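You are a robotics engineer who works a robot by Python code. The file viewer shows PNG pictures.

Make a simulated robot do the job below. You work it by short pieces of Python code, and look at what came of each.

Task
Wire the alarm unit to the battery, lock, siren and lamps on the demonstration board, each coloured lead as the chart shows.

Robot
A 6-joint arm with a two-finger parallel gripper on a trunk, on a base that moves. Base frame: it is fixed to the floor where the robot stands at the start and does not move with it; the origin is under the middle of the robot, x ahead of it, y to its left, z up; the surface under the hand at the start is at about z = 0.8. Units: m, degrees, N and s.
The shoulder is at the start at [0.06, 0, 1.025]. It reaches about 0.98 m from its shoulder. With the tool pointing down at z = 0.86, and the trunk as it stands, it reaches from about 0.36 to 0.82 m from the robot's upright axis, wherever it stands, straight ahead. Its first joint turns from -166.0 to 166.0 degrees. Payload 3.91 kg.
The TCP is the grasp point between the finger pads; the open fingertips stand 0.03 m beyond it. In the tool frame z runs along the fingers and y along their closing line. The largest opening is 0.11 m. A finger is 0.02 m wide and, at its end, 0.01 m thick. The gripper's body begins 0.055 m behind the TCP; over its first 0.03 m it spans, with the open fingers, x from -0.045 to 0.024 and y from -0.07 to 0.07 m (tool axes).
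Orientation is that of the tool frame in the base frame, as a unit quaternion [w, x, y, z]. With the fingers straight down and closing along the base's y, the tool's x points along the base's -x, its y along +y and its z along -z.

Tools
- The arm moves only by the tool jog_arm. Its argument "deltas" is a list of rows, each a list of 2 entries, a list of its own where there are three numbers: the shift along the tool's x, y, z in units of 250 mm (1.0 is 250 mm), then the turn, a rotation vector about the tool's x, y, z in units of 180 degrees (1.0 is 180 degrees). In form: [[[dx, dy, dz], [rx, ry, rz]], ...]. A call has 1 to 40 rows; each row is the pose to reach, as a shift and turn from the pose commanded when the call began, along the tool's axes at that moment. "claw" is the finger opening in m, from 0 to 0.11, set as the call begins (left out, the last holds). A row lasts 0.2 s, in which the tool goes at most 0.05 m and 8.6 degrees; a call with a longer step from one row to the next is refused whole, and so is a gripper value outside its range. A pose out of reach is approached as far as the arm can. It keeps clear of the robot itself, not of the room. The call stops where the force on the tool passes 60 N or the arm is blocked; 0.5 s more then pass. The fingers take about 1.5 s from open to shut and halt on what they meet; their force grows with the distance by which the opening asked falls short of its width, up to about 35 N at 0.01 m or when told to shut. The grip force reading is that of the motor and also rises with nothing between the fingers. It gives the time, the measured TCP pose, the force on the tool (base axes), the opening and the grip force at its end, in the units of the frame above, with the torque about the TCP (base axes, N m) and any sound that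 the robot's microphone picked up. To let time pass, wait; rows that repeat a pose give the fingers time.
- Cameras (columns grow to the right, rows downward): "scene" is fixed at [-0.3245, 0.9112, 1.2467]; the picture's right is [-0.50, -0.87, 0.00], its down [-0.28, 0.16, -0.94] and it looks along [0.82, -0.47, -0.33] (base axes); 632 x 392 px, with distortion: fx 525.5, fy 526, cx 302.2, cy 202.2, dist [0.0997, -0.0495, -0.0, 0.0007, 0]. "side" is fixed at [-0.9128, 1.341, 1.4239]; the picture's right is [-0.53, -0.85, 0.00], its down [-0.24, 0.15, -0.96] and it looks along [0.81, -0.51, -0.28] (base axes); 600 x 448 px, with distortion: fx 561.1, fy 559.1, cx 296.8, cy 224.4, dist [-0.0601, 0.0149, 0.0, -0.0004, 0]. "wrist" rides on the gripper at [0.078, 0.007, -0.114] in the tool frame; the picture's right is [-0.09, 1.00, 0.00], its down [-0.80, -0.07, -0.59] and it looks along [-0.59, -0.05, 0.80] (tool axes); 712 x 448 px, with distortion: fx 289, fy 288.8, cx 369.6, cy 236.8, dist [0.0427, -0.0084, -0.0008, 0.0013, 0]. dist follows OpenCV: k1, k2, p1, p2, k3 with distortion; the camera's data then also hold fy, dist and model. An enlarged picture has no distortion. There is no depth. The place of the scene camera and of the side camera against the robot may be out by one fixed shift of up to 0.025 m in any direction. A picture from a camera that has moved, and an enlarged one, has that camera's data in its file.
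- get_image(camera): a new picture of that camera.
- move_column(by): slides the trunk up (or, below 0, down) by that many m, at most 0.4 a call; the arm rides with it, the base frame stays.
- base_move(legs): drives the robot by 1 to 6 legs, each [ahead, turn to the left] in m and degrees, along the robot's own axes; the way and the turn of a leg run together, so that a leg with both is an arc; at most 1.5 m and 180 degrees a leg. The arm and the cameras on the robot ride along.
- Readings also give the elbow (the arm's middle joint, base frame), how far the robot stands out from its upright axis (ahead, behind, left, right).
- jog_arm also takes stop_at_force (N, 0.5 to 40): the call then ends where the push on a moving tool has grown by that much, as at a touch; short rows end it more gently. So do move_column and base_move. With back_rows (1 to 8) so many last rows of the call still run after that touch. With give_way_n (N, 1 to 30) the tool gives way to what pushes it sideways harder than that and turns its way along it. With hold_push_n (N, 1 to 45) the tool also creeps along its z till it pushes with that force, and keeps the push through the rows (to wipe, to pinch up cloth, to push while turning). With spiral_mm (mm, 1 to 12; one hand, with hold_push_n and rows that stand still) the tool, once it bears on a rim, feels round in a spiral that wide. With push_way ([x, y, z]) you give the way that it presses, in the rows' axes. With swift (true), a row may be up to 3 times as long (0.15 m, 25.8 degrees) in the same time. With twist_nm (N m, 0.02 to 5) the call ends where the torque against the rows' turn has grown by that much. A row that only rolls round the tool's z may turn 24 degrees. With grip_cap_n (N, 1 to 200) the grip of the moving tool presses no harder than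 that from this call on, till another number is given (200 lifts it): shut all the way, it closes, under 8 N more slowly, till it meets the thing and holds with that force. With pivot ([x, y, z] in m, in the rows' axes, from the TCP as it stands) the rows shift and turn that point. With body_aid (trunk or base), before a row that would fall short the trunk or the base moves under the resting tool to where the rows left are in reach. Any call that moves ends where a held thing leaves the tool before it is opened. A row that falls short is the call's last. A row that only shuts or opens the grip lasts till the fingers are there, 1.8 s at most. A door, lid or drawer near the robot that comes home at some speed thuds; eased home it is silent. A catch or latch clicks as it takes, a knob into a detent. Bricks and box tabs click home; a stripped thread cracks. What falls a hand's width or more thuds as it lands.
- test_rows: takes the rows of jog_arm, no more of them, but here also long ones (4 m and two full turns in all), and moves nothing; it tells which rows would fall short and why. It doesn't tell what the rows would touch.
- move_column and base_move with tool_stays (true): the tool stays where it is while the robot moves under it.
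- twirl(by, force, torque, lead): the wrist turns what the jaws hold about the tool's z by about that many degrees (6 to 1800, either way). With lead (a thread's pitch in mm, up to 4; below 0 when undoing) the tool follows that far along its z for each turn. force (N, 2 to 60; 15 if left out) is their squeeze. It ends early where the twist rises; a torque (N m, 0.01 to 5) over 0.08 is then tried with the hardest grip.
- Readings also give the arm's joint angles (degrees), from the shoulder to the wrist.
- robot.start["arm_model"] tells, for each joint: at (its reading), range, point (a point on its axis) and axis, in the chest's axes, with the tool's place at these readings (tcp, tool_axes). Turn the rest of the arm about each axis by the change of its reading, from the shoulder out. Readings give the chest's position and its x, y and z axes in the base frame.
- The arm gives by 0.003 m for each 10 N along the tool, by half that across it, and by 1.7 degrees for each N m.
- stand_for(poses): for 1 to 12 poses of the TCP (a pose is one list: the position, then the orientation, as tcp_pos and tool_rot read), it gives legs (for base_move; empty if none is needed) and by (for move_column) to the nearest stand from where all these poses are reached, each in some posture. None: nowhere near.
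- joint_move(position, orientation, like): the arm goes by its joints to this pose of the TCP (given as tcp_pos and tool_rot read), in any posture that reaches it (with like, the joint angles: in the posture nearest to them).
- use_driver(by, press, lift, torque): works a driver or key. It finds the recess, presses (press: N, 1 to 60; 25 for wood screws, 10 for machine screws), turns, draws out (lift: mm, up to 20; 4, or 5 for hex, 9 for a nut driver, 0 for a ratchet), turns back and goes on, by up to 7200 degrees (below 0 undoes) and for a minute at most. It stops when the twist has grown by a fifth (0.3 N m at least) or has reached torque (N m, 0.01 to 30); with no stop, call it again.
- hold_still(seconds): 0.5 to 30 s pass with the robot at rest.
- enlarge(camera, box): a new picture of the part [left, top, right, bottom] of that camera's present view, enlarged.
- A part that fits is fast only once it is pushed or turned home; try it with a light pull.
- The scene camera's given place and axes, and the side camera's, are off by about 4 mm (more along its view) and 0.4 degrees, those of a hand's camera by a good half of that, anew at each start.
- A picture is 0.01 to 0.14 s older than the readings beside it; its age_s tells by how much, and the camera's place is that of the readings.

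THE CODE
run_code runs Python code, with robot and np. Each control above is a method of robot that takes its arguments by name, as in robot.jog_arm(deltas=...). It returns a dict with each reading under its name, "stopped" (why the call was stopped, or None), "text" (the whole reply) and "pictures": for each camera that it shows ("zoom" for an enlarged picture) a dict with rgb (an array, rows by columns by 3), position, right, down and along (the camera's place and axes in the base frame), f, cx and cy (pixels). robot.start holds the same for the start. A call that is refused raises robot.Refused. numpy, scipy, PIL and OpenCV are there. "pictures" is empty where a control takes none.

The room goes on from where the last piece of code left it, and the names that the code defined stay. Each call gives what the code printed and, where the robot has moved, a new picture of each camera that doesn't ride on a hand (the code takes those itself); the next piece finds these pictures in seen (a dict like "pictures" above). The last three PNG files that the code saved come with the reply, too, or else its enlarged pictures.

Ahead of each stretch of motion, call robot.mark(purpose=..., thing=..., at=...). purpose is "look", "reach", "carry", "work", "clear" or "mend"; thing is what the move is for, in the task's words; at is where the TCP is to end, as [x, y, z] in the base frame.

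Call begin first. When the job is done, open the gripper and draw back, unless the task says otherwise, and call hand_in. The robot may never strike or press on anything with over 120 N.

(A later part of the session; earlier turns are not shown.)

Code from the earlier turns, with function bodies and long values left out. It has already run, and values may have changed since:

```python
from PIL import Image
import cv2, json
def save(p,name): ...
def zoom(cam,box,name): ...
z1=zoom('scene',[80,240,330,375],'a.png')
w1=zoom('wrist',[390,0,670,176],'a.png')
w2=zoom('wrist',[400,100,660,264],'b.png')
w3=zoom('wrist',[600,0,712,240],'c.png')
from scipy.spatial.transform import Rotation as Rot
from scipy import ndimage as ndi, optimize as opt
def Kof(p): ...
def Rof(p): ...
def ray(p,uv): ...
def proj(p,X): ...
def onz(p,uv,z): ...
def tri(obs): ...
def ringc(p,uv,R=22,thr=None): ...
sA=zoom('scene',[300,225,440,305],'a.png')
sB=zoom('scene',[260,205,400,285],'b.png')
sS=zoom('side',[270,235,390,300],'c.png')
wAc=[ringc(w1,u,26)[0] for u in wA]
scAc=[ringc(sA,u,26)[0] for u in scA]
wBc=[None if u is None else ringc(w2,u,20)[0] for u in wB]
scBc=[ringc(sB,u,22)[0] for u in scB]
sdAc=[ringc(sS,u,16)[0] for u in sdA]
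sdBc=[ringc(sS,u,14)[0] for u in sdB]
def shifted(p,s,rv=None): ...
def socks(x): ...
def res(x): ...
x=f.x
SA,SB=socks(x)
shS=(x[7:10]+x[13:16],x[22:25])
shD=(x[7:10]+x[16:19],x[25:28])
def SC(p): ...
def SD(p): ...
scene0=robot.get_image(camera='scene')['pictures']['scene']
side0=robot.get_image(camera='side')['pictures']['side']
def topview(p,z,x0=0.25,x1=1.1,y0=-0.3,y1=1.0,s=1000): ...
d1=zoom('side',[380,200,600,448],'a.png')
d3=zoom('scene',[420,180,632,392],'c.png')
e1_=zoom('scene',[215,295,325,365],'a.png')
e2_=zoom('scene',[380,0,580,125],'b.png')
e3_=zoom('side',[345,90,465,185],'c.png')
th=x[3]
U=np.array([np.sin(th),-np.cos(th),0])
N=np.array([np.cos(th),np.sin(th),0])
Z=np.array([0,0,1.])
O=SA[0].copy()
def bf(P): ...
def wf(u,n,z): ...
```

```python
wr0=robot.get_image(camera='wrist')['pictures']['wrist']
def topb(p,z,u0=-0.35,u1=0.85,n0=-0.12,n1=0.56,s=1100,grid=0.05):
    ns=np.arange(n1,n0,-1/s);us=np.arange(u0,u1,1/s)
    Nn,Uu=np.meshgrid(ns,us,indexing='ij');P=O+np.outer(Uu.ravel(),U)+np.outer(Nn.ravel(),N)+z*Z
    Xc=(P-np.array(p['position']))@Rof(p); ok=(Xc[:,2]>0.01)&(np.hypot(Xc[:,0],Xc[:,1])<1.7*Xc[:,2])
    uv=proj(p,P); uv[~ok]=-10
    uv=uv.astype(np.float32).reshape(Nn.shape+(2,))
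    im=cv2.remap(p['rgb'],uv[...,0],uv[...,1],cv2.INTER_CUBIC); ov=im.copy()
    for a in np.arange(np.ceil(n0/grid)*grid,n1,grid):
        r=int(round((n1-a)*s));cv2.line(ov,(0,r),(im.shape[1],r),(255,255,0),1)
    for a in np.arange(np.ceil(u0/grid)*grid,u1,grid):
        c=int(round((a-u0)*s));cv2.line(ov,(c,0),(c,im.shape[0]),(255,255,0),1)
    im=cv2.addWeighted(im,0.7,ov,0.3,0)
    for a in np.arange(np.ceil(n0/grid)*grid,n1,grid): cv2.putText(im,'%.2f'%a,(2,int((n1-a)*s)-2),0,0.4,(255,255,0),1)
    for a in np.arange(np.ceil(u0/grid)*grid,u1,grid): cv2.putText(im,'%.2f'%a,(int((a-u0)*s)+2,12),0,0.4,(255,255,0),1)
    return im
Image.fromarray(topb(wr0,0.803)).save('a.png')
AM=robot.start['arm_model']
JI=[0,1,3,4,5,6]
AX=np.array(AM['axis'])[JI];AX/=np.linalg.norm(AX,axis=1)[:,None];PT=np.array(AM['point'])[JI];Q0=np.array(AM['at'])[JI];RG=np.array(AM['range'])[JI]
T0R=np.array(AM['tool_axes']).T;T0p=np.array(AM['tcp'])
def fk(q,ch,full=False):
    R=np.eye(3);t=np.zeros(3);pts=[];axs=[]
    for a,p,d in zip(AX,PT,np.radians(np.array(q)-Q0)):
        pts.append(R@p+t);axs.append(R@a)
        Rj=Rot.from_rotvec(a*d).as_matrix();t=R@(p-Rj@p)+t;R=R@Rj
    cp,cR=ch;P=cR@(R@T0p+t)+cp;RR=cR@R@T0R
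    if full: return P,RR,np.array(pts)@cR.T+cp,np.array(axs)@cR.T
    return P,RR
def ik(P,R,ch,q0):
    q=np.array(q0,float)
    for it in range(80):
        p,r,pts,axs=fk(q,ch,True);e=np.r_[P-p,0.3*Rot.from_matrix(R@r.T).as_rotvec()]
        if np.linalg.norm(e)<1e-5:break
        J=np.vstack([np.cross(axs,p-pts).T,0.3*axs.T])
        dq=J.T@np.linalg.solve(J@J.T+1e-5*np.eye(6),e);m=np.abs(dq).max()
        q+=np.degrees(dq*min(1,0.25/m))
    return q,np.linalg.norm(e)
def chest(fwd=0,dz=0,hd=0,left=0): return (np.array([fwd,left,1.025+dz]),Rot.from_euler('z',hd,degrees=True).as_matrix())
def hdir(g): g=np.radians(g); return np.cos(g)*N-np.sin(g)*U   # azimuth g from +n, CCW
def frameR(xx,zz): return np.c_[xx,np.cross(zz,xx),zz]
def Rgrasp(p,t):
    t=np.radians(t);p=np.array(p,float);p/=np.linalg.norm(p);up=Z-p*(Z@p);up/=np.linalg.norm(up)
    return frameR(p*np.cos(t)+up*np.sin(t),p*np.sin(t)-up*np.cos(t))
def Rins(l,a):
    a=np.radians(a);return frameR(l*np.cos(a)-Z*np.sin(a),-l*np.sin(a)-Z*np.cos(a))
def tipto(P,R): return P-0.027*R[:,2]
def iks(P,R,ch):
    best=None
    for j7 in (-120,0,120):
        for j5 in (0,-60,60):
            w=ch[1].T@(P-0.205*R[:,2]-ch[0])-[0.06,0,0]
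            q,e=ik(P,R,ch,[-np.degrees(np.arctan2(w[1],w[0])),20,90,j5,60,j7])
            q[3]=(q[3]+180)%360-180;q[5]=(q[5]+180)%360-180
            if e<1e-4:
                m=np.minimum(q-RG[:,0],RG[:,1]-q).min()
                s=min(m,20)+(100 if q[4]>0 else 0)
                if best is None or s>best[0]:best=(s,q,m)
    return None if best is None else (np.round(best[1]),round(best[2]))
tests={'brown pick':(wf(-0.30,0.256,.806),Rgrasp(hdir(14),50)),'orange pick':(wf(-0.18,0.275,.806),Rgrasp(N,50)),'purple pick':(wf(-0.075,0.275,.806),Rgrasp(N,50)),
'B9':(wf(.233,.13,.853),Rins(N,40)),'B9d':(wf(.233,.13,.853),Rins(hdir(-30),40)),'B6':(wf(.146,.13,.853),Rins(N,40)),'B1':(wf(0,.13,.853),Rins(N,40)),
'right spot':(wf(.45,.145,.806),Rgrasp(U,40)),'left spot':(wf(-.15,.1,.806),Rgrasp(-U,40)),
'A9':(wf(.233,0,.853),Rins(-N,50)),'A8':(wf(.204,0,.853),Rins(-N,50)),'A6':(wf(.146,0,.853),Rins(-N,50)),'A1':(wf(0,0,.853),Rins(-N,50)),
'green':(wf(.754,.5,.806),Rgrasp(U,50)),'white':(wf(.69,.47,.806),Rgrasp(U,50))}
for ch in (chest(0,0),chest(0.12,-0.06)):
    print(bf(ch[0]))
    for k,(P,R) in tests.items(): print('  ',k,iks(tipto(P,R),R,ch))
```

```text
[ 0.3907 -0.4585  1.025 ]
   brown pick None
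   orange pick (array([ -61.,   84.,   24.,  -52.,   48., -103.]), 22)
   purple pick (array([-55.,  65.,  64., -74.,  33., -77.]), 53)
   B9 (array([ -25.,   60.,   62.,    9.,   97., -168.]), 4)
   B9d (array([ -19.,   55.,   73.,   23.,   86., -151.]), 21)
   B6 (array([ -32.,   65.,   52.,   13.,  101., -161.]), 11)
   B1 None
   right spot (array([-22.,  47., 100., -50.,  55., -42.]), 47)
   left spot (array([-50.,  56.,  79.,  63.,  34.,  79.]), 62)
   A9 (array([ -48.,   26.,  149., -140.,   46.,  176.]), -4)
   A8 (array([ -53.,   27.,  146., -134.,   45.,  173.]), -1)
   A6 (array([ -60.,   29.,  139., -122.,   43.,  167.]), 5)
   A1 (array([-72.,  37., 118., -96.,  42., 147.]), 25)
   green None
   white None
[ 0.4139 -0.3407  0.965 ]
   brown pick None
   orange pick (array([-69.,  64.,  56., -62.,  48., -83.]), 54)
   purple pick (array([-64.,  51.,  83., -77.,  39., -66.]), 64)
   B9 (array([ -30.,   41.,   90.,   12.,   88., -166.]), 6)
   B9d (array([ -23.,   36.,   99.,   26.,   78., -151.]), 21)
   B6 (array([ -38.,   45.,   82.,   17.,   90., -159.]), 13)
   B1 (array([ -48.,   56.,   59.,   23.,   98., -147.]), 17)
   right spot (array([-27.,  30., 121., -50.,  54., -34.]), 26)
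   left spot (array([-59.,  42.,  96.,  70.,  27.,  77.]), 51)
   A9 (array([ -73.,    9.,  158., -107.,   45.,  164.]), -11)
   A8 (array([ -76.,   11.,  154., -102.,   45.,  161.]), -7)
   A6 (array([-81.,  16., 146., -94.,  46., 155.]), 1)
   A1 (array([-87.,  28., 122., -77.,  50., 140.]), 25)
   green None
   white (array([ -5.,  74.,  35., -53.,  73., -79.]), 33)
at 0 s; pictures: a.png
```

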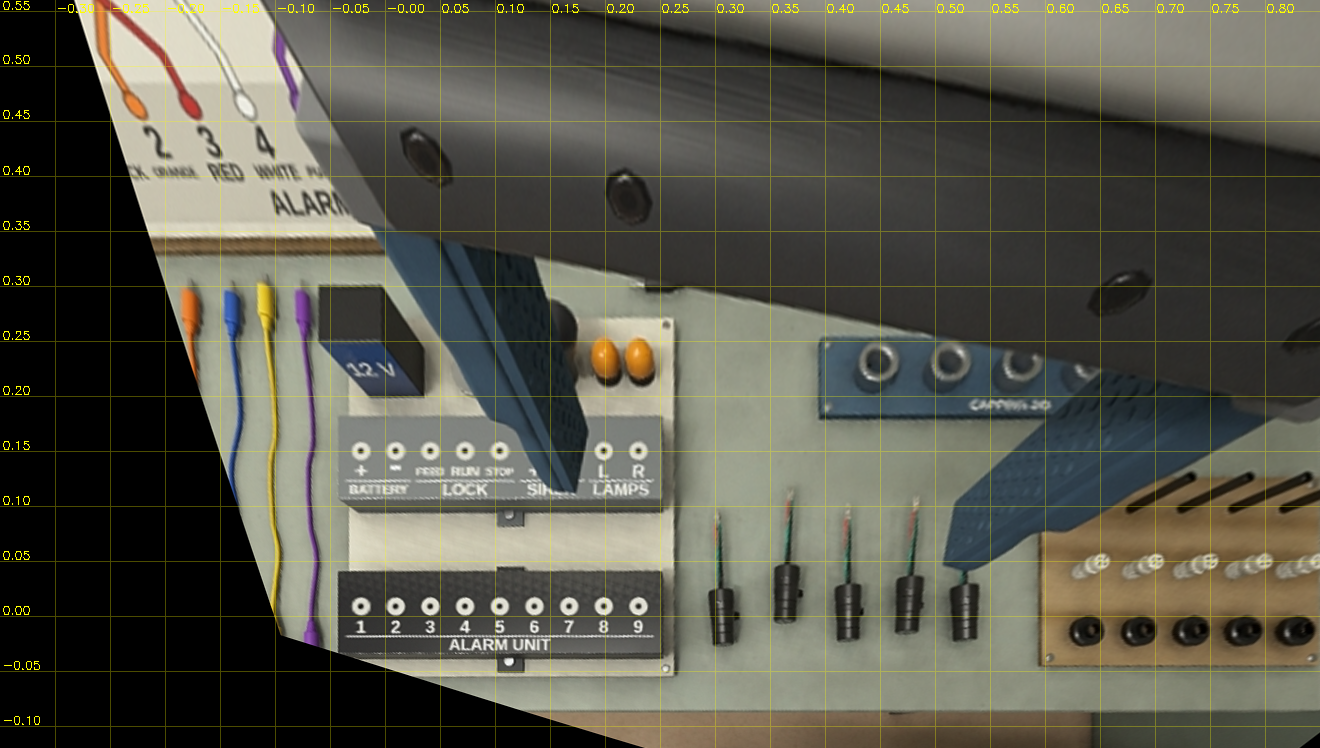

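```python
tests={'yellow pick':(wf(-0.11,0.275,.806),Rgrasp(N,50)),'blue pick':(wf(-0.14,0.275,.806),Rgrasp(N,50)),'B7':(wf(.175,.13,.853),Rins(hdir(-20),40)),'right spot':(wf(.43,.147,.806),Rgrasp(U,48))}
for a in (40,45):
  for g in (180,165):
    for i in (5,7,9): tests['A%d a%d g%d'%(i,a,g)]=(wf(.0291*(i-1),0,.853),Rins(hdir(g),a))
for ch in (chest(0,0),chest(0.0,-0.1),chest(0.0,0.08)):
    print(bf(ch[0]))
    for k,(P,R) in tests.items(): print('  ',k,iks(tipto(P,R),R,ch))
```

```text
[ 0.3907 -0.4585  1.025 ]
   yellow pick (array([-57.,  69.,  55., -67.,  37., -84.]), 49)
   blue pick (array([-59.,  73.,  46., -61.,  40., -90.]), 44)
   B7 (array([ -26.,   59.,   64.,   22.,   92., -151.]), 21)
   right spot (array([-26.,  50.,  97., -54.,  63., -36.]), 50)
   A5 a40 g180 (array([ -60.,   27.,  133., -105.,   30.,  148.]), 14)
   A7 a40 g180 (array([ -53.,   24.,  139., -119.,   30.,  157.]), 8)
   A9 a40 g180 (array([ -45.,   22.,  145., -134.,   30.,  166.]), 2)
   A5 a40 g165 (array([-63.,  30., 127., -83.,  37., 142.]), 20)
   A7 a40 g165 (array([-57.,  26., 134., -94.,  34., 149.]), 13)
   A9 a40 g165 (array([ -50.,   23.,  141., -107.,   33.,  156.]), 6)
   A5 a45 g180 (array([ -62.,   28.,  134., -112.,   36.,  157.]), 13)
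   A7 a45 g180 (array([ -55.,   26.,  141., -124.,   37.,  165.]), 6)
   A9 a45 g180 (array([ -47.,   24.,  147., -138.,   38.,  171.]), 0)
   A5 a45 g165 (array([-65.,  31., 128., -89.,  41., 149.]), 19)
   A7 a45 g165 (array([-59.,  28., 136., -99.,  40., 157.]), 11)
   A9 a45 g165 (array([ -52.,   25.,  142., -112.,   39.,  164.]), 5)
[ 0.3907 -0.4585  0.925 ]
   yellow pick (array([-57.,  61.,  56., -59.,  40., -95.]), 54)
   blue pick (array([-59.,  65.,  47., -55.,  44., -99.]), 45)
   B7 (array([ -26.,   52.,   62.,   22.,  100., -148.]), 15)
   right spot (array([-26.,  40.,  97., -50.,  69., -45.]), 46)
   A5 a40 g180 (array([-60.,  13., 130., -77.,  30., 116.]), 17)
   A7 a40 g180 (array([-53.,   9., 137., -85.,  26., 119.]), 10)
   A9 a40 g180 (array([-45.,   5., 142., -95.,  21., 123.]), 5)
   A5 a40 g165 (array([-63.,  17., 124., -65.,  41., 119.]), 23)
   A7 a40 g165 (array([-57.,  12., 132., -71.,  37., 121.]), 15)
   A9 a40 g165 (array([-50.,   8., 138., -77.,  32., 122.]), 9)
   A5 a45 g180 (array([-62.,  14., 132., -88.,  33., 128.]), 15)
   A7 a45 g180 (array([-55.,   9., 139., -98.,  30., 133.]), 8)
   A9 a45 g180 (array([ -47.,    5.,  145., -110.,   26.,  139.]), 2)
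   A5 a45 g165 (array([-65.,  18., 126., -72.,  44., 128.]), 21)
   A7 a45 g165 (array([-59.,  13., 134., -79.,  40., 131.]), 13)
   A9 a45 g165 (array([-52.,   9., 140., -87.,  36., 133.]), 7)
[ 0.3907 -0.4585  1.105 ]
   yellow pick (array([-57.,  78.,  50., -72.,  35., -78.]), 40)
   blue pick (array([-59.,  83.,  39., -64.,  39., -87.]), 35)
   B7 (array([ -26.,   66.,   63.,   22.,   86., -154.]), 18)
   right spot (array([-26.,  60.,  93., -57.,  59., -31.]), 54)
   A5 a40 g180 (array([ -60.,   39.,  131., -121.,   35.,  168.]), 4)
   A7 a40 g180 (array([ -53.,   38.,  138., -134.,   37.,  176.]), -4)
   A9 a40 g180 (array([ -45.,   37.,  144., -147.,   41., -179.]), -7)
   A5 a40 g165 (array([-63.,  41., 126., -97.,  37., 159.]), 13)
   A7 a40 g165 (array([ -57.,   39.,  133., -110.,   37.,  168.]), 4)
   A9 a40 g165 (array([ -50.,   38.,  140., -123.,   38.,  177.]), -5)
   A5 a45 g180 (array([ -62.,   41.,  132., -124.,   41.,  173.]), -1)
   A7 a45 g180 (array([ -55.,   40.,  139., -136.,   45.,  180.]), -8)
   A9 a45 g180 (array([ -47.,   40.,  145., -147.,   49., -176.]), -4)
   A5 a45 g165 (array([ -65.,   43.,  126., -100.,   42.,  165.]), 7)
   A7 a45 g165 (array([ -59.,   41.,  134., -112.,   43.,  173.]), -1)
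   A9 a45 g165 (array([ -52.,   40.,  140., -124.,   45., -179.]), -7)
at 0 s; pictures: none, as the robot has not moved
```

```python
from scipy.spatial.transform import Slerp
S=dict(robot.start)
def pose(r=None):
    r=r or S;w,a,b,c=r['tool_rot'];return np.array(r['tcp_pos'],float),Rot.from_quat([a,b,c,w]).as_matrix()
def curch(): return (np.array(S['chest position']),np.array(S['chest axes']).T)
def curq(): return np.array(S['joint angles'])[JI]
def upd(r,show=True):
    global S
    S=r
    if show:
        P,R=pose()
        print('t',r['time_s'],'tip',bf(P+0.027*R[:,2]),'F',r['contact_force'],'open',r['opening'],'grip',r['finger_force'],'q',curq(),'stopped:',r['stopped'])
        ex=[l for l in r['text'].split('\n') if l.split(':')[0] not in ('time_s','tcp_pos','tool_rot','contact_force','wrist_torque','opening','finger_force','joint angles','elbow','trunk travel left (down, up)','robot x, y, heading','stands out','chest position','chest axes')]
        if ex: print('   ',ex)
    return r
# waypoints are (grip point, R); the grip point is 0.027 beyond the TCP
def gp(): P,R=pose(); return P+0.027*R[:,2],R
def path(wps,v=0.042,w=7.8,rnd=0.04,start=None,ease=3):
    W=[start or gp()]+list(wps)
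    Ps=np.array([a for a,b in W]);Rs=Rot.from_matrix([b for a,b in W])
    L=[max(np.linalg.norm(Ps[i+1]-Ps[i])/v,np.degrees((Rs[i+1]*Rs[i].inv()).magnitude())/w,1e-3) for i in range(len(W)-1)]
    s=np.r_[0,np.cumsum(L)];n=max(int(s[-1]*25),60);ss=np.linspace(0,s[-1],n)
    P=np.c_[[np.interp(ss,s,Ps[:,k]) for k in range(3)]].T;Q=Slerp(s,Rs)(ss).as_quat()
    for i in range(1,n):
        if Q[i]@Q[i-1]<0:Q[i]*=-1
    k=int(min(rnd/v,s[-1]/3)/(ss[1]))
    if k>1 and len(W)>2:
        def sm(A):
            B=np.vstack([2*A[0]-A[k:0:-1],A,2*A[-1]-A[-2:-k-2:-1]]);ker=np.hanning(2*k+3)[1:-1];ker/=ker.sum()
            return np.c_[[np.convolve(B[:,j],ker,'valid') for j in range(A.shape[1])]].T
        P=sm(P);Q=sm(Q)
    R=Rot.from_quat(Q);T=P-0.027*R.as_matrix()[:,:,2]
    d=np.maximum(np.linalg.norm(np.diff(T,axis=0),axis=1)/v,np.degrees((R[1:]*R[:-1].inv()).magnitude())/w)+1e-9
    c=np.r_[0,np.cumsum(d)];m=1
    while True:
        wt=np.minimum(1,np.minimum(np.arange(1,m+1),np.arange(m,0,-1))/ease)
        if wt.sum()>=c[-1]:break
        m+=1
    cc=np.cumsum(wt)/wt.sum()*c[-1];cc[-1]=c[-1];cc=np.minimum(cc,c[-1])
    TT=np.c_[[np.interp(cc,c,T[:,k]) for k in range(3)]].T;RR=Slerp(c,R)(cc).as_matrix()
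    return list(zip(TT,RR))
def rows(pl,base=None):
    P0,R0=base or pose()
    return [[list(map(float,R0.T@(P-P0)/0.25)),list(map(float,Rot.from_matrix(R0.T@R).as_rotvec()/np.pi))] for P,R in pl]
def boxpts(x0,x1,y0,y1,z0,z1,st=0.008):
    g=[np.linspace(a,b,max(2,int(np.ceil((b-a)/st))+1)) for a,b in((x0,x1),(y0,y1),(z0,z1))]
    G=np.array(np.meshgrid(*g,indexing='ij')).reshape(3,-1).T
    e=(np.isclose(G,[x0,y0,z0])|np.isclose(G,[x1,y1,z1])).any(1);return G[e]
def sph(c,r,n=150):
    i=np.arange(n)+.5;ph=np.arccos(1-2*i/n);t=np.pi*(1+5**.5)*i
    return np.array(c)+r*np.c_[np.cos(t)*np.sin(ph),np.sin(t)*np.sin(ph),np.cos(ph)]
HB={'body':boxpts(-.045,.025,-.065,.065,-.105,-.055),'flange':np.vstack([sph([0,0,z],.046) for z in(-.12,-.15,-.18)]+[sph([0,0,-.205],.06)]),'cam':np.vstack([sph([.084,.004,-.126],.026),sph([.055,0,-.128],.01,30)])}
def handpts(op):
    h=op/2;f=np.vstack([boxpts(-.01,.01,h,h+.01,0,.03,.004),boxpts(-.011,.011,h,h+.017,-.055,0,.006)])
    d=dict(HB);d['fing']=np.vstack([f,f*[1,-1,1]]);return d
ENV={'table':(-1.5,.85,-.088,.522,.76,.80),'board':(-.033,.263,-.055,.27,.8,.809),'blkA':(-.02,.253,-.04,.03,.8,.836),'blkB':(-.02,.253,.09,.16,.8,.836),'batt':(-.022,.037,.198,.247,.8,.872),'key':(.078,.104,.205,.232,.8,.88),'horn':(.125,.18,.19,.25,.8,.865),'lamps':(.19,.25,.2,.235,.8,.85),
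'sample':(.295,.435,.315,.40,.8,.85),'sampleP':(.295,.435,.34,.392,.8,.985),'jig':(.39,.75,.18,.255,.8,.825),'pig':(.29,.54,-.025,.05,.8,.826),'peg':(.59,.85,-.045,.125,.8,.87),'wall':(-2,1.4,.535,.7,0,2),'keybox':(-.36,-.27,.03,.14,.8,.84),'scrap':(-.6,-.33,.15,.28,.8,.845)}
def tob(X): X=X-O; return np.c_[X@U,X@N,X[:,2]]
def clear(P,R,op,skip=()):
    out=[]
    for hn,pts in handpts(op).items():
        B=tob(pts@R.T+P)
        for en,b in ENV.items():
            if (hn,en) in skip: continue
            lo=np.array(b[0::2]);hi=np.array(b[1::2]);q=np.maximum(lo-B,B-hi)
            out.append(((np.linalg.norm(np.maximum(q,0),axis=1)+np.minimum(q.max(1),0)).min(),hn,en))
        # chart: slanted slab
        a=(B[:,1]-.325)*.855-(B[:,2]-.8)*.518;q=np.c_[-a,-.25-B[:,0],B[:,0]-.21,B[:,2]-1.08]
        out.append(((np.linalg.norm(np.maximum(q,0),axis=1)+np.minimum(q.max(1),0)).min(),hn,'chart'))
    return out
def check(pl,op=0.026,ch=None,q=None,n=4):
    ch=ch or curch();q=curq() if q is None else q;qs=[q];es=[];cl={}
    for P,R in pl:
        q,e=ik(P,R,ch,q);qs.append(q);es.append(e)
        for d,a,b in clear(P,R,op): cl[(a,b)]=min(cl.get((a,b),9),d)
    qs=np.array(qs)
    print(len(pl),'rows; ik err %.4f'%max(es),'qmin',qs.min(0).round(),'qmax',qs.max(0).round(),'maxstep',np.abs(np.diff(qs,axis=0)).max(0).round(),'margin %.0f'%np.minimum(qs-RG[:,0],RG[:,1]-qs).min())
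    print('   clear',[(k,round(float(v),4)) for k,v in sorted(cl.items(),key=lambda t:t[1])[:n]])
    return qs[-1]
def run(pl,claw=None,**kw):
    base=pose();k=int(np.ceil(len(pl)/40));ix=np.array_split(np.arange(len(pl)),k)
    for j,I in enumerate(ix):
        a=dict(kw)
        if claw is not None and j==0:a['claw']=claw
        r=robot.jog_arm(deltas=rows([pl[i] for i in I],base),**a);upd(r,j==k-1 or r['stopped'] is not None)
        if r['stopped']:break
        base=pose()
    P,R=pose();print('   off aim mm',((P-pl[-1][0])*1000).round(1),'deg %.2f'%np.degrees(Rot.from_matrix(R@pl[-1][1].T).magnitude()))
    return r
def mark(purpose,thing,pl):
    at=pl[-1][0] if isinstance(pl,list) else pl
    robot.mark(purpose=purpose,thing=thing,at=[float(a) for a in at])
g0,R0=gp();ch=chest(0,-0.07);st=(g0-0.07*Z,R0)
Rg=Rgrasp(-N,48)
pl=path([(wf(0.02,-0.03,0.93),Rgrasp(-N,40)),(wf(-0.066,-0.027,0.85),Rg)],start=st,rnd=0.08)
check(pl,0.03,ch)
print([ (round(float(d),4),a,b) for d,a,b in sorted(clear(tipto(wf(-0.066,-0.027,0.8105),Rg),Rg,0.026))[:6]])
```

```text
12 rows; ik err 0.0000 qmin [-52.  -3.  54.   0.  68.  28.] qmax [-28.  60. 114.  30. 104.  38.] maxstep [3. 7. 7. 3. 5. 2.] margin 11
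   clear [(('fing', 'blkA'), 0.0177), (('fing', 'board'), 0.0326), (('fing', 'table'), 0.0406), (('body', 'blkB'), 0.0439)]
[(0.0011, 'fing', 'table'), (0.01, 'fing', 'board'), (0.0143, 'body', 'blkB'), (0.016, 'fing', 'blkA'), (0.0227, 'body', 'blkA'), (0.0229, 'body', 'board')]
at 0 s; pictures: none, as the robot has not moved
```

```python
mark('reach','purple lead',pl)
upd(robot.move_column(by=-0.07))
pl=path([(wf(0.02,-0.03,0.93),Rgrasp(-N,40)),(wf(-0.066,-0.027,0.85),Rg)],rnd=0.08)
check(pl,0.03)
r=run(pl,claw=0.028)
print(r['text']);print(list(r['pictures']))
def wrist(name=None):
    p=robot.get_image(camera='wrist')['pictures']['wrist'];p['tcp']=pose()
    if name: save(p,name)
    return p
wr1=wrist('a.png')
```

```text
t 1.4 tip [ 0.2975 -0.0387  1.0237] F [0.2, 0.6, 0.4] open 0.1099 grip 0.0 q [-27.5  -3.  114.4   0.   68.5  27.5] stopped: None
12 rows; ik err 0.0000 qmin [-52.  -3.  54.   0.  68.  28.] qmax [-28.  60. 114.  30. 104.  38.] maxstep [3. 7. 7. 3. 5. 2.] margin 11
   clear [(('fing', 'blkA'), 0.0177), (('fing', 'board'), 0.0326), (('fing', 'table'), 0.0406), (('body', 'blkB'), 0.0439)]
t 4.2 tip [-0.0687 -0.0279  0.8511] F [-0.5, -0.4, -0.5] open 0.0277 grip 0.1 q [-52.   60.1  53.7  30.1 104.1  37.9] stopped: None
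    ["joints allow a turn about the tool's z of: [130.0, -210.0]"]
   off aim mm [-1.4  2.5  1.1] deg 0.15
time_s: 4.2
tcp_pos: [0.3532, 0.5379, 0.8692]
tool_rot: [-0.405, -0.09, 0.909, -0.039]
contact_force: [-0.5, -0.4, -0.5]
wrist_torque: [0.01, 0.01, -0.02]
opening: 0.0277
finger_force: 0.1
joint angles: [-52.0, 60.1, 0.0, 53.7, 30.1, 104.1, 37.9]
elbow: [0.2875, 0.2861, 1.1212]
joints allow a turn about the tool's z of: [130.0, -210.0]
trunk travel left (down, up): [-0.38, 0.23]
robot x, y, heading: [-0.0017, -0.0011, -0.1]
stands out: [0.568, 0.26, 0.627, 0.263]
chest position: [-0.0002, -0.0003, 0.9538]
chest axes: [[1.0, 0.0, -0.0001], [0.0, 1.0, -0.0002], [0.0001, 0.0002, 1.0]]
[]
at 4 s; pictures: scene, side, a.png
```

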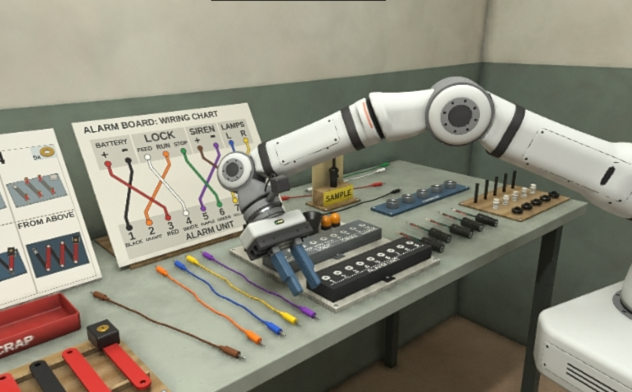

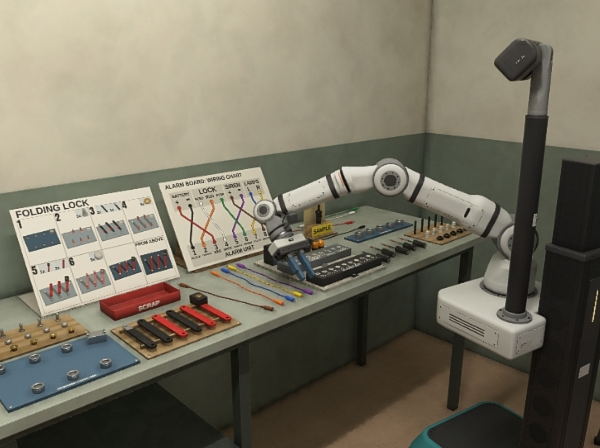

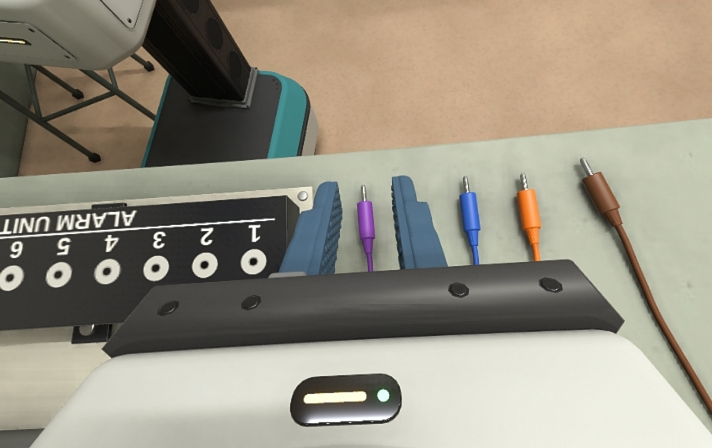

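```python
def zoom(cam,box,name=None):
    r=robot.enlarge(camera=cam,box=[float(b) for b in box]); p=r['pictures']['zoom']; p['tcp']=pose(); p['cam']=cam
    if name: save(p,name)
    return p
for p in (w1,w2,w3,wr0): p['tcp']=pose(robot.start)
k1=zoom('wrist',[0,160,330,330],'a.png')
k2=zoom('wrist',[290,160,470,275],'b.png')
k3=zoom('scene',[215,190,365,330],'c.png')
P,R=pose(); print(R.T@(wr1['position']-P), R.T@Rof(wr1)); P,R=pose(robot.start); print(R.T@(w1['position']-P), R.T@Rof(w1))
```

```text
[ 0.0767  0.0081 -0.1154] [[-0.0879 -0.8006 -0.5926]
 [ 0.9961 -0.0696 -0.0537]
 [ 0.0018 -0.5951  0.8037]]
[ 0.0777  0.0073 -0.1139] [[-0.0879 -0.8021 -0.5907]
 [ 0.9961 -0.0704 -0.0527]
 [ 0.0007 -0.593   0.8052]]
at 4 s; pictures: a.png, b.png, c.png
```

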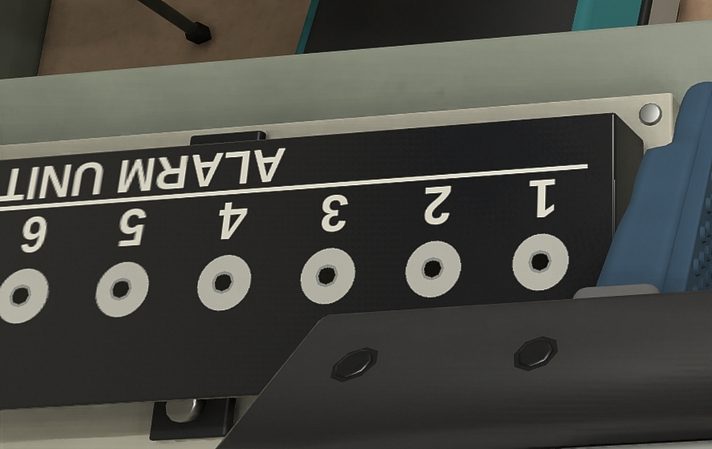

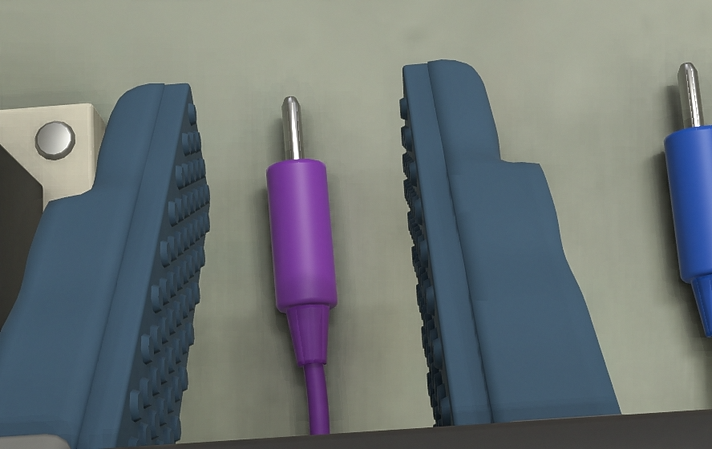

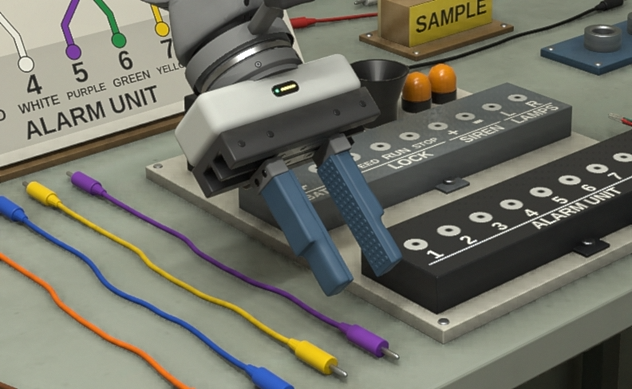

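```python
r=robot.get_image(camera='wrist'); print(r['text']); print([k for k in r]); print(r['pictures']['wrist']['position'],wr1['position'],k1['position'])
print(fk(curq(),curch())[0],pose()[0])
```

```text
taken
['stopped', 'text', 'taken', 'pictures']
[0.3855 0.5523 1.0034] [0.3855 0.5523 1.0034] [0.3855 0.5523 1.0034]
[0.3533 0.5372 0.8685] [0.3532 0.5379 0.8692]
at 4 s; pictures: none, as the robot has not moved
```

```python
r=upd(robot.hold_still(seconds=0.5)); print(r['text'])
p=wrist(); P,R=pose(); print(p['position'],R.T@(p['position']-P), R.T@Rof(p))
```

```text
t 4.7 tip [-0.0683 -0.0277  0.8513] F [0.0, 0.5, -0.2] open 0.0277 grip 0.1 q [-52.   60.   53.9  30.1 104.   37.8] stopped: None
    ['mean force: [-0.22, -0.42, -0.27]']
time_s: 4.7
tcp_pos: [0.3535, 0.5375, 0.8694]
tool_rot: [-0.405, -0.09, 0.909, -0.039]
contact_force: [0.0, 0.5, -0.2]
mean force: [-0.22, -0.42, -0.27]
wrist_torque: [0.0, -0.03, 0.01]
opening: 0.0277
finger_force: 0.1
joint angles: [-52.0, 60.0, 0.0, 53.9, 30.1, 104.0, 37.8]
elbow: [0.2875, 0.2861, 1.1212]
trunk travel left (down, up): [-0.38, 0.23]
robot x, y, heading: [-0.0017, -0.0011, -0.1]
stands out: [0.568, 0.26, 0.627, 0.263]
chest position: [-0.0002, -0.0004, 0.9538]
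chest axes: [[1.0, 0.0, -0.0001], [0.0, 1.0, -0.0001], [0.0001, 0.0001, 1.0]]
[0.3848 0.5504 1.0039] [ 0.0778  0.0068 -0.1146] [[-0.0882 -0.8009 -0.5923]
 [ 0.9961 -0.0723 -0.0506]
 [-0.0022 -0.5944  0.8041]]
at 5 s; pictures: scene, side
```

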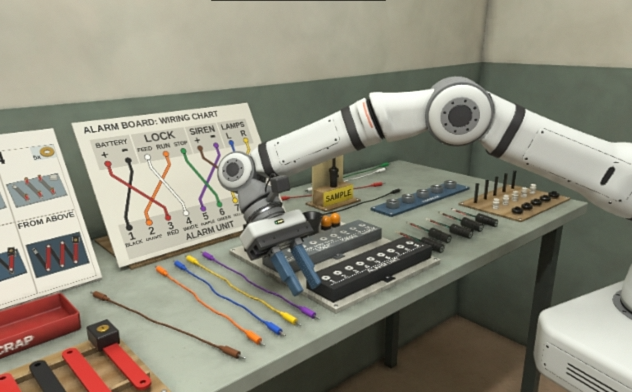

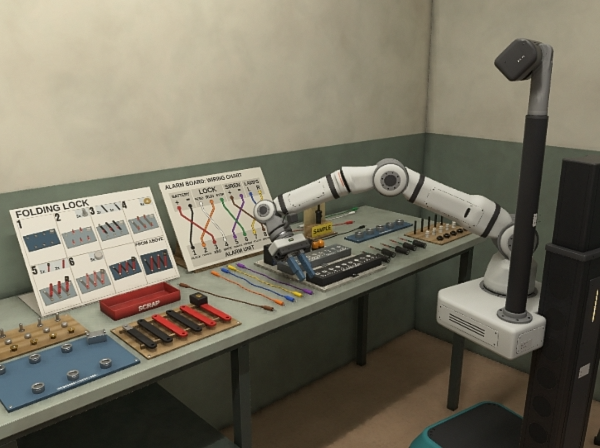

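```python
k1b=zoom('wrist',[0,160,330,330]); k2=zoom('wrist',[290,160,470,275],'b.png'); k3=zoom('scene',[215,190,365,330])
us=[(540,262),(433,269),(327,276),(224,283),(122,289)]
for u in us: print(ringc(k1,u,36)[0],ringc(k1b,u,36)[0])
print(k1b['f'],k2['f'],k2['cx'],k2['cy'])
# observations: (kind, picture, list of (row,idx,uv))
OBS=[('wrist',w1,[('A',i,u) for i,u in enumerate(wAc)],0),('wrist',w2,[('B',i,u) for i,u in enumerate(wBc) if u is not None],0),
('wrist',k1b,[('A',i,ringc(k1b,u,36)[0]) for i,u in enumerate(us)],1),
('scene',sA,[('A',i,u) for i,u in enumerate(scAc)],0),('scene',sB,[('B',i,u) for i,u in enumerate(scBc)],0),
('side',sS,[('A',i,u) for i,u in enumerate(sdAc)]+[('B',i,u) for i,u in enumerate(sdBc)],0)]
HE0p=np.array([0.078,0.007,-0.114]);HE0R=Rof({'right':[-0.088,0.9961,0.0],'down':[-0.8012,-0.0708,-0.5942],'along':[-0.5919,-0.0523,0.8043]})
def wcam(p,he,dp=np.zeros(6)):
    P,R=p['tcp'];P=P+dp[:3];R=Rot.from_rotvec(dp[3:]).as_matrix()@R
    q=dict(p);q['position']=P+R@(HE0p+he[:3]);M=R@Rot.from_rotvec(he[3:]).as_matrix()@HE0R
    q['right'],q['down'],q['along']=M.T;return q
def bundle():
    global SA,SB,shS,shD,HE,DP,xb
    nv=max(o[3] for o in OBS if o[0]=='wrist')+1
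    def res(x):
        A,B=socks(x);s=x[7:10];he=x[10:16];e2,e3,r2,r3=x[16:19],x[19:22],x[22:25],x[25:28];dp=x[28:].reshape(-1,6);r=[]
        for kind,p,ob,vi in OBS:
            X=np.array([(A if a=='A' else B)[i] for a,i,u in ob]);uv=np.array([u for a,i,u in ob])
            q=wcam(p,he,dp[vi]) if kind=='wrist' else shifted(p,s+e2,r2) if kind=='scene' else shifted(p,s+e3,r3)
            r+=list(((proj(q,X)-uv)/0.4).ravel())
        r+=list(s/0.015)+list(he[:3]/0.002)+list(he[3:]/0.004)+list(e2/0.003)+list(e3/0.003)+list(r2/0.005)+list(r3/0.005)+list((dp/([0.0005]*3+[0.0015]*3)).ravel())
        return np.array(r)
    f=opt.least_squares(res,np.r_[x[:7],np.zeros(21+6*nv)],x_scale=0.01);xb=f.x
    sd=np.sqrt(np.diag(np.linalg.inv(f.jac.T@f.jac)))
    SA,SB=socks(xb);shS=(xb[7:10]+xb[16:19],xb[22:25]);shD=(xb[7:10]+xb[19:22],xb[25:28]);HE=xb[10:16];DP=xb[28:].reshape(-1,6)
    print('board',xb[:7],'sd',sd[:7],'\nHE',HE,'sd',sd[10:16],'\nrms',np.sqrt((f.fun**2).mean()),'A1',bf(SA[0]),'A9',bf(SA[8]),'B1',bf(SB[0]),'B9',bf(SB[8]))
bundle();print(DP)
def C(p):
    c=p.get('cam','wrist')
    return wcam(p,HE) if c=='wrist' else SC(p) if c=='scene' else SD(p)
# finger tip corners (front, inner) and plug ends
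for n,uv in [('L tip',(190,84)),('R tip',(404,66))]:
    o,v=ray(C(k2),uv);P,R=pose();o=R.T@(o-P);v=R.T@v;print(n,o+v*(0.03-o[2])/v[2])
e1_['cam']='scene'
for n,a,b in [('pin tip',(290,97),(596,134)),('front',(296,165),(563,115))]:
    X,e=tri([(C(k2),a),(C(e1_),b)]);print(n,bf(X),e)
```

```text
[540.1963 261.638 ] [541.4536 261.3813]
[432.8135 268.6399] [434.0058 268.4749]
[327.3641 275.5651] [328.2676 275.5103]
[223.7458 282.3355] [224.2793 282.3134]
[121.8295 289.0179] [121.9617 289.0735]
651.6 1130.6 316.1 299.4
board [ 0.3977  0.3566  0.8378  0.1938  0.029   0.13   -0.0001] sd [0.0017 0.002  0.0016 0.0023 0.0001 0.0004 0.0002] 
HE [-0.0009  0.0001  0.0006 -0.0003  0.0005  0.001 ] sd [0.0015 0.002  0.0014 0.0018 0.0024 0.0023] 
rms 0.24994787447857067 A1 [0.0017 0.0008 0.8378] A9 [0.2337 0.0006 0.8378] B1 [0.0018 0.1308 0.8378] B9 [0.2337 0.1306 0.8378]
[[ 0.0001 -0.0001  0.     -0.0001  0.0001 -0.0002]
 [-0.0001  0.0001 -0.      0.0002  0.     -0.0001]]
L tip [ 0.0101 -0.0163  0.03  ]
R tip [0.0101 0.0132 0.03  ]
pin tip [-0.0624 -0.0538  0.8067] [np.float64(4.987901088001687e-06), np.float64(4.98790108807618e-06)]
front [-0.0629 -0.0404  0.8072] [np.float64(0.0001235710368878835), np.float64(0.00012357103688784665)]
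at 5 s; pictures: b.png
```

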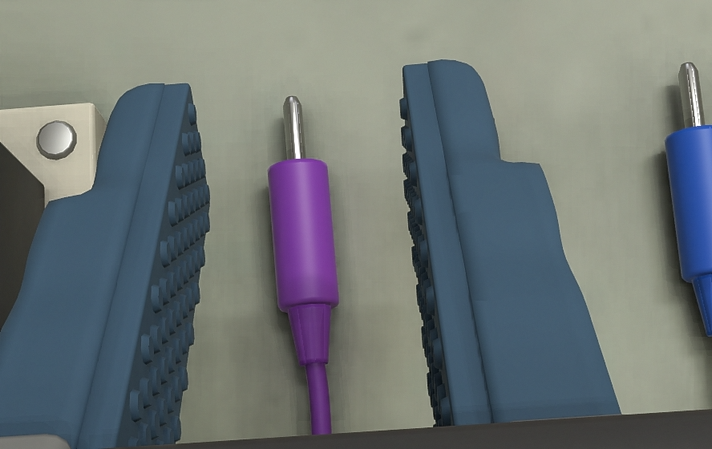

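```python
FING=[(k2,(190,84),-1),(k2,(404,66),1)]
def bundle():
    global SA,SB,shS,shD,HE,DP,xb
    nv=max(o[3] for o in OBS if o[0]=='wrist')+1
    def res(x):
        A,B=socks(x);s=x[7:10];he=x[10:16];e2,e3,r2,r3=x[16:19],x[19:22],x[22:25],x[25:28];dp=x[28:].reshape(-1,6);r=[]
        for kind,p,ob,vi in OBS:
            X=np.array([(A if a=='A' else B)[i] for a,i,u in ob]);uv=np.array([u for a,i,u in ob])
            q=wcam(p,he,dp[vi]) if kind=='wrist' else shifted(p,s+e2,r2) if kind=='scene' else shifted(p,s+e3,r3)
            r+=list(((proj(q,X)-uv)/0.4).ravel())
        T=[]
        for p,uv,sg in FING:
            o,v=ray(wcam(p,he),uv);P,R=p['tcp'];o=R.T@(o-P);v=R.T@v;T.append(o+v*(0.03-o[2])/v[2])
        T=np.mean(T,0);r+=[(T[0]-0.01)/0.0005,T[1]/0.0002]
        r+=list(s/0.015)+list(he[:3]/0.002)+list(he[3:]/0.004)+list(e2/0.003)+list(e3/0.003)+list(r2/0.005)+list(r3/0.005)+list((dp/([0.0005]*3+[0.0015]*3)).ravel())
        return np.array(r)
    f=opt.least_squares(res,np.r_[x[:7],np.zeros(21+6*nv)],x_scale=0.01);xb=f.x
    sd=np.sqrt(np.diag(np.linalg.inv(f.jac.T@f.jac)))
    SA,SB=socks(xb);shS=(xb[7:10]+xb[16:19],xb[22:25]);shD=(xb[7:10]+xb[19:22],xb[25:28]);HE=xb[10:16];DP=xb[28:].reshape(-1,6)
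    print('board',xb[:7],'sd',sd[:7],'\nHE',HE,'sd',sd[10:16],'\nrms',np.sqrt((f.fun**2).mean()),'A1',bf(SA[0]),'A9',bf(SA[8]),'B1',bf(SB[0]),'B9',bf(SB[8]))
bundle()
PG=dict(r=0.006,L=0.028,pin=0.013,rp=0.002,rel=0.012)
def basis(d):
    a=np.cross(d,Z if abs(d[2])<0.9 else N);a/=np.linalg.norm(a);return a,np.cross(d,a)
def circ(c,d,r,n=48):
    a,b=basis(d);t=np.linspace(0,2*np.pi,n,endpoint=False);return c+r*(np.outer(np.cos(t),a)+np.outer(np.sin(t),b))
def hull(q,X):
    uv=proj(q,X);return uv[cv2.convexHull(uv.astype(np.float32),returnPoints=False)[:,0]]
def bodypts(F,d,r,L,c=0.0007): return np.vstack([circ(F,d,r-c),circ(F-d*c,d,r),circ(F-d*(L-c),d,r),circ(F-d*L,d,r-c)])
def outl(q,F,d,g=None):
    g=g or PG
    return [hull(q,bodypts(F,d,g['r'],g['L'])),hull(q,np.vstack([circ(F,d,g['rp']),circ(F+d*(g['pin']-.002),d,g['rp']),circ(F+d*g['pin'],d,.001)])),hull(q,np.vstack([circ(F-d*g['L'],d,.0042),circ(F-d*(g['L']+g['rel']),d,.003)]))]
def like(rgb,col):
    a=rgb.astype(float)
    if col=='black': return np.clip((75-a.max(2))/30,0,1)
    if col=='white': return np.clip((a.min(2)-140)/40,0,1)
    ref=np.array({'purple':(125,45,155),'blue':(35,80,185),'yellow':(215,185,30),'orange':(225,105,25),'brown':(110,65,40),'green':(25,135,65),'red':(185,35,35)}[col],float)
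    c=a/(a.sum(2,keepdims=True)+8)-1/3;c-=c.mean(2,keepdims=True);rc=ref/ref.sum()-1/3;n=np.linalg.norm(rc)
    al=c@rc/n**2;pe=np.linalg.norm(c-al[...,None]*rc,axis=2)/n
    return np.clip((al-1.2*pe-(0.3 if col=='blue' else 0.12))/0.45,0,1)
def sdist(H,pts):
    A=H;B=np.roll(H,-1,0);E=B-A;n=np.c_[E[:,1],-E[:,0]];n/=np.linalg.norm(n,axis=1)[:,None]+1e-12
    if ((A-H.mean(0))*n).sum()<0:n=-n
    return ((pts[:,None]-A[None])*n[None]).sum(2).max(1)
def edges(p,q,col,F,d,wid):
    Hs=outl(q,F,d);H=Hs[0];lk=like(p['rgb'],col).astype(np.float32)
    Hc=np.vstack([H,H[:1]]);s=np.r_[0,np.cumsum(np.linalg.norm(np.diff(Hc,axis=0),axis=1))];ss=np.linspace(0,s[-1],90,endpoint=False)
    pt=np.c_[np.interp(ss,s,Hc[:,0]),np.interp(ss,s,Hc[:,1])];tg=np.roll(pt,-1,0)-np.roll(pt,1,0);n=np.c_[tg[:,1],-tg[:,0]];n/=np.linalg.norm(n,axis=1)[:,None]
    if ((pt-H.mean(0))*n).sum()<0:n=-n
    sc=q['f']/((F-q['position'])@q['along']);k=max(wid*sc,3);t=np.arange(-k-2,k+2.01,0.5);out=[]
    for a,b in zip(pt,n):
        if min(sdist(Hs[1],a[None])[0],sdist(Hs[2],a[None])[0])<0.0006*sc: continue
        xy=a+np.outer(t,b);v=ndi.map_coordinates(lk,[xy[:,1],xy[:,0]],order=1,mode='constant',cval=np.nan)
        if np.isnan(v).any():continue
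        j=np.nonzero((v[:-1]>=.5)&(v[1:]<.5))[0];j=[i for i in j if v[max(0,i-6):i+1].max()>.8 and v[i+1:i+8].min()<.2]
        if not j:continue
        i=j[-1];e=a+b*(t[i]+0.5*(v[i]-.5)/(v[i]-v[i+1]))
        if 'occ' in p and p['occ'][int(np.clip(e[1]+2*b[1],0,lk.shape[0]-1)),int(np.clip(e[0]+2*b[0],0,lk.shape[1]-1))]: continue
        out.append(e)
    return np.array(out).reshape(-1,2),sc
def fitplug(views,col,F,d,zfix=None,size=False,prior=None,wids=(0.004,0.003,0.0015,0.001),name='a.png',extra=None):
    d=np.array(d,float);d/=np.linalg.norm(d);F=np.array(F,float);qs=[v.get('q') or C(v) for v in views];g=dict(PG)
    for wid in wids:
        E=[edges(p,q,col,F,d,wid) for p,q in zip(views,qs)];a,b=basis(d);F0=F.copy();d0=d.copy()
        def un(y):
            dd=d0+y[3]*a+y[4]*b;return F0+y[:3],dd/np.linalg.norm(dd),PG['r']+y[5],PG['L']+y[6]
        def res(y):
            f,dd,r,L=un(y);o=[]
            for (e,sc),q in zip(E,qs):
                if len(e):
                    z=sdist(hull(q,bodypts(f,dd,r,L)),e)/sc/0.0003;o+=list(np.sign(z)*np.sqrt(np.log1p(z*z)))
            o+=list(y[:3]/0.02)+list(y[3:5]/0.5)+list(y[5:]/(0.002 if size else 1e-5))
            if zfix is not None:o+=[(f[2]-zfix)/0.00003,dd[2]/0.003]
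            if prior:o+=list(prior(f,dd))
            return np.array(o)
        f=opt.least_squares(res,np.zeros(7),x_scale=[1e-3]*3+[.03]*2+[1e-3]*2,diff_step=None);F,d,g['r'],g['L']=un(f.x)
    print(col,'front',bf(F),'dir',np.round([d@U,d@N,d[2]],3),'r,L %.4f %.4f'%(g['r'],g['L']),'n',[len(e) for e,s in E],'rms %.2f'%np.sqrt((f.fun**2).mean()))
    overlay(views,qs,F,d,name,[e for e,s in E],g,extra)
    return F,d
def overlay(views,qs,F,d,name,E=None,g=None,extra=None,half=0.036):
    ims=[]
    for i,(p,q) in enumerate(zip(views,qs)):
        c=proj(q,F-d*0.008)[0];sc=q['f']/((F-q['position'])@q['along']);k=230/(half*sc)
        M=np.array([[k,0,230-k*c[0]],[0,k,230-k*c[1]]]);im=cv2.warpAffine(p['rgb'],M,(460,460),flags=cv2.INTER_CUBIC)
        tf=lambda H:(H*k+M[:,2])
        Hs=outl(q,F,d,g)+([proj(q,X) for X in extra] if extra else [])
        for H in Hs: cv2.polylines(im,[(tf(H)*16).astype(np.int32)],True,(0,255,255),1,cv2.LINE_AA,4)
        if E is not None:
            for e in tf(E[i]): cv2.circle(im,(int(e[0]),int(e[1])),1,(255,0,0),-1)
        ims.append(im)
    Image.fromarray(np.hstack(ims)).save(name)
def zat(cam,X,half=0.045,name=None):
    base={'scene':lambda:SC(scene0),'side':lambda:SD(side0),'wrist':lambda:wcam(dict(wr0,tcp=pose()),HE)}[cam]()
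    c=proj(base,X)[0];h=max(half*base['f']/((X-base['position'])@base['along']),30);H,W=base['rgb'].shape[:2];w=h*W/H
    return zoom(cam,[max(0,c[0]-w),max(0,c[1]-h),min(W,c[0]+w),min(H,c[1]+h)],name)
F=wf(-0.064,-0.0404,0.807)
vs=[k2,zat('scene',F),zat('side',F)]
F,d=fitplug(vs,'purple',F,-N,size=True)
```

```text
board [ 0.3976  0.3582  0.8379  0.1941  0.029   0.13   -0.0001] sd [0.0006 0.0005 0.0015 0.0023 0.0001 0.0003 0.0002] 
HE [-0.0009  0.0016  0.0004 -0.0003  0.0007  0.0007] sd [0.0008 0.0003 0.0011 0.0015 0.0024 0.0022] 
rms 0.25666022448341225 A1 [0.0002 0.001  0.8379] A9 [0.2322 0.0008 0.8379] B1 [0.0002 0.131  0.8379] B9 [0.2322 0.1308 0.8379]
purple front [-0.0646 -0.0403  0.8073] dir [ 0.024 -1.    -0.004] r,L 0.0052 0.0265 n [66, 68, 72] rms 0.38
at 5 s; pictures: a.png
```

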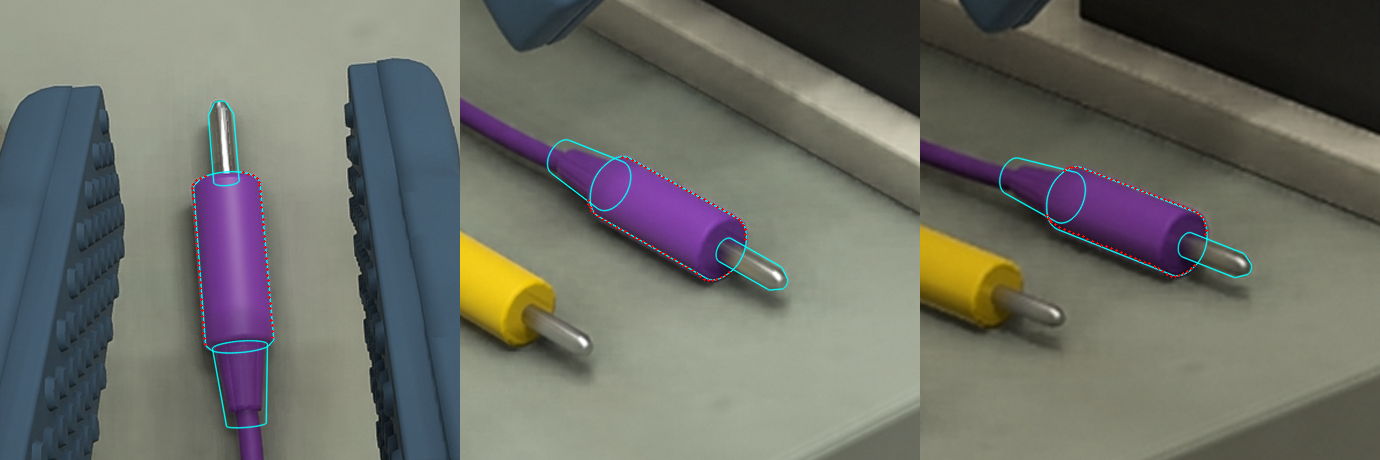

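```python
PG.update(r=0.0051,L=0.0263,rp=0.0017,rel=0.010)
ZT=0.8022
def gpose(F,d,t,back=0.017,h=0.0005,zt=None):
    p=np.array([d[0],d[1],0]);p/=np.linalg.norm(p);R=Rgrasp(p,t)
    c=F-p*back;c[2]=(zt or ZT)+h
    return c+0.01*R[:,0]-0.003*R[:,2],R
Fw,dw=F.copy(),d.copy()
g,Rg=gpose(F,d,48,h=-0.002)
pl=path([(g+0.02*Z,Rg),(g,Rg)],v=0.005,w=1.0,rnd=0.005,ease=1)
check(pl)
mark('reach','purple lead',pl)
r=run(pl,stop_at_force=2.5)
P,R=pose();print('lower corner',bf(P+0.03*R[:,2]-0.01*R[:,0]));print(r['text'])
_=zat('scene',F,0.04,'a.png');_=zat('wrist',F,0.04,'b.png')
```

```text
9 rows; ik err 0.0000 qmin [-52.  60.  54.  29. 102.  35.] qmax [-52.  63.  54.  30. 104.  38.] maxstep [0. 0. 0. 0. 0. 0.] margin 11
   clear [(('fing', 'table'), 0.0002), (('fing', 'board'), 0.0088), (('body', 'blkB'), 0.0132), (('fing', 'blkA'), 0.0152)]
t 7.3 tip [-0.0639 -0.0291  0.8093] F [-0.8, -0.2, 1.4] open 0.0277 grip 0.1 q [-51.9  62.9  55.   29.1 101.2  35. ] stopped: stopped in row 9: the force on the tool changed by as much as was asked; the commanded pose now lies on the row's line, as far along as the tool got
    ["joints allow a turn about the tool's z of: [130.0, -200.0]", "stopped in row 9: the force on the tool changed by as much as was asked; the commanded pose now lies on the row's line, as far along as the tool got"]
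   off aim mm [-1.1 -1.3 -0.4] deg 0.39
lower corner [-0.0641 -0.0246  0.7998]
time_s: 7.3
tcp_pos: [0.353, 0.5333, 0.8273]
tool_rot: [-0.406, -0.098, 0.908, -0.042]
contact_force: [-0.8, -0.2, 1.4]
wrist_torque: [-0.05, 0.05, 0.0]
opening: 0.0277
finger_force: 0.1
joint angles: [-51.9, 62.9, 0.0, 55.0, 29.1, 101.2, 35.0]
elbow: [0.2895, 0.297, 1.1034]
joints allow a turn about the tool's z of: [130.0, -200.0]
trunk travel left (down, up): [-0.38, 0.23]
robot x, y, heading: [-0.0017, -0.0011, -0.1]
stands out: [0.569, 0.26, 0.625, 0.263]
chest position: [-0.0002, -0.0005, 0.9538]
chest axes: [[1.0, -0.0001, -0.0001], [0.0001, 1.0, 0.0], [0.0001, 0.0, 1.0]]
stopped in row 9: the force on the tool changed by as much as was asked; the commanded pose now lies on the row's line, as far along as the tool got
at 7 s; pictures: scene, side, a.png, b.png
```

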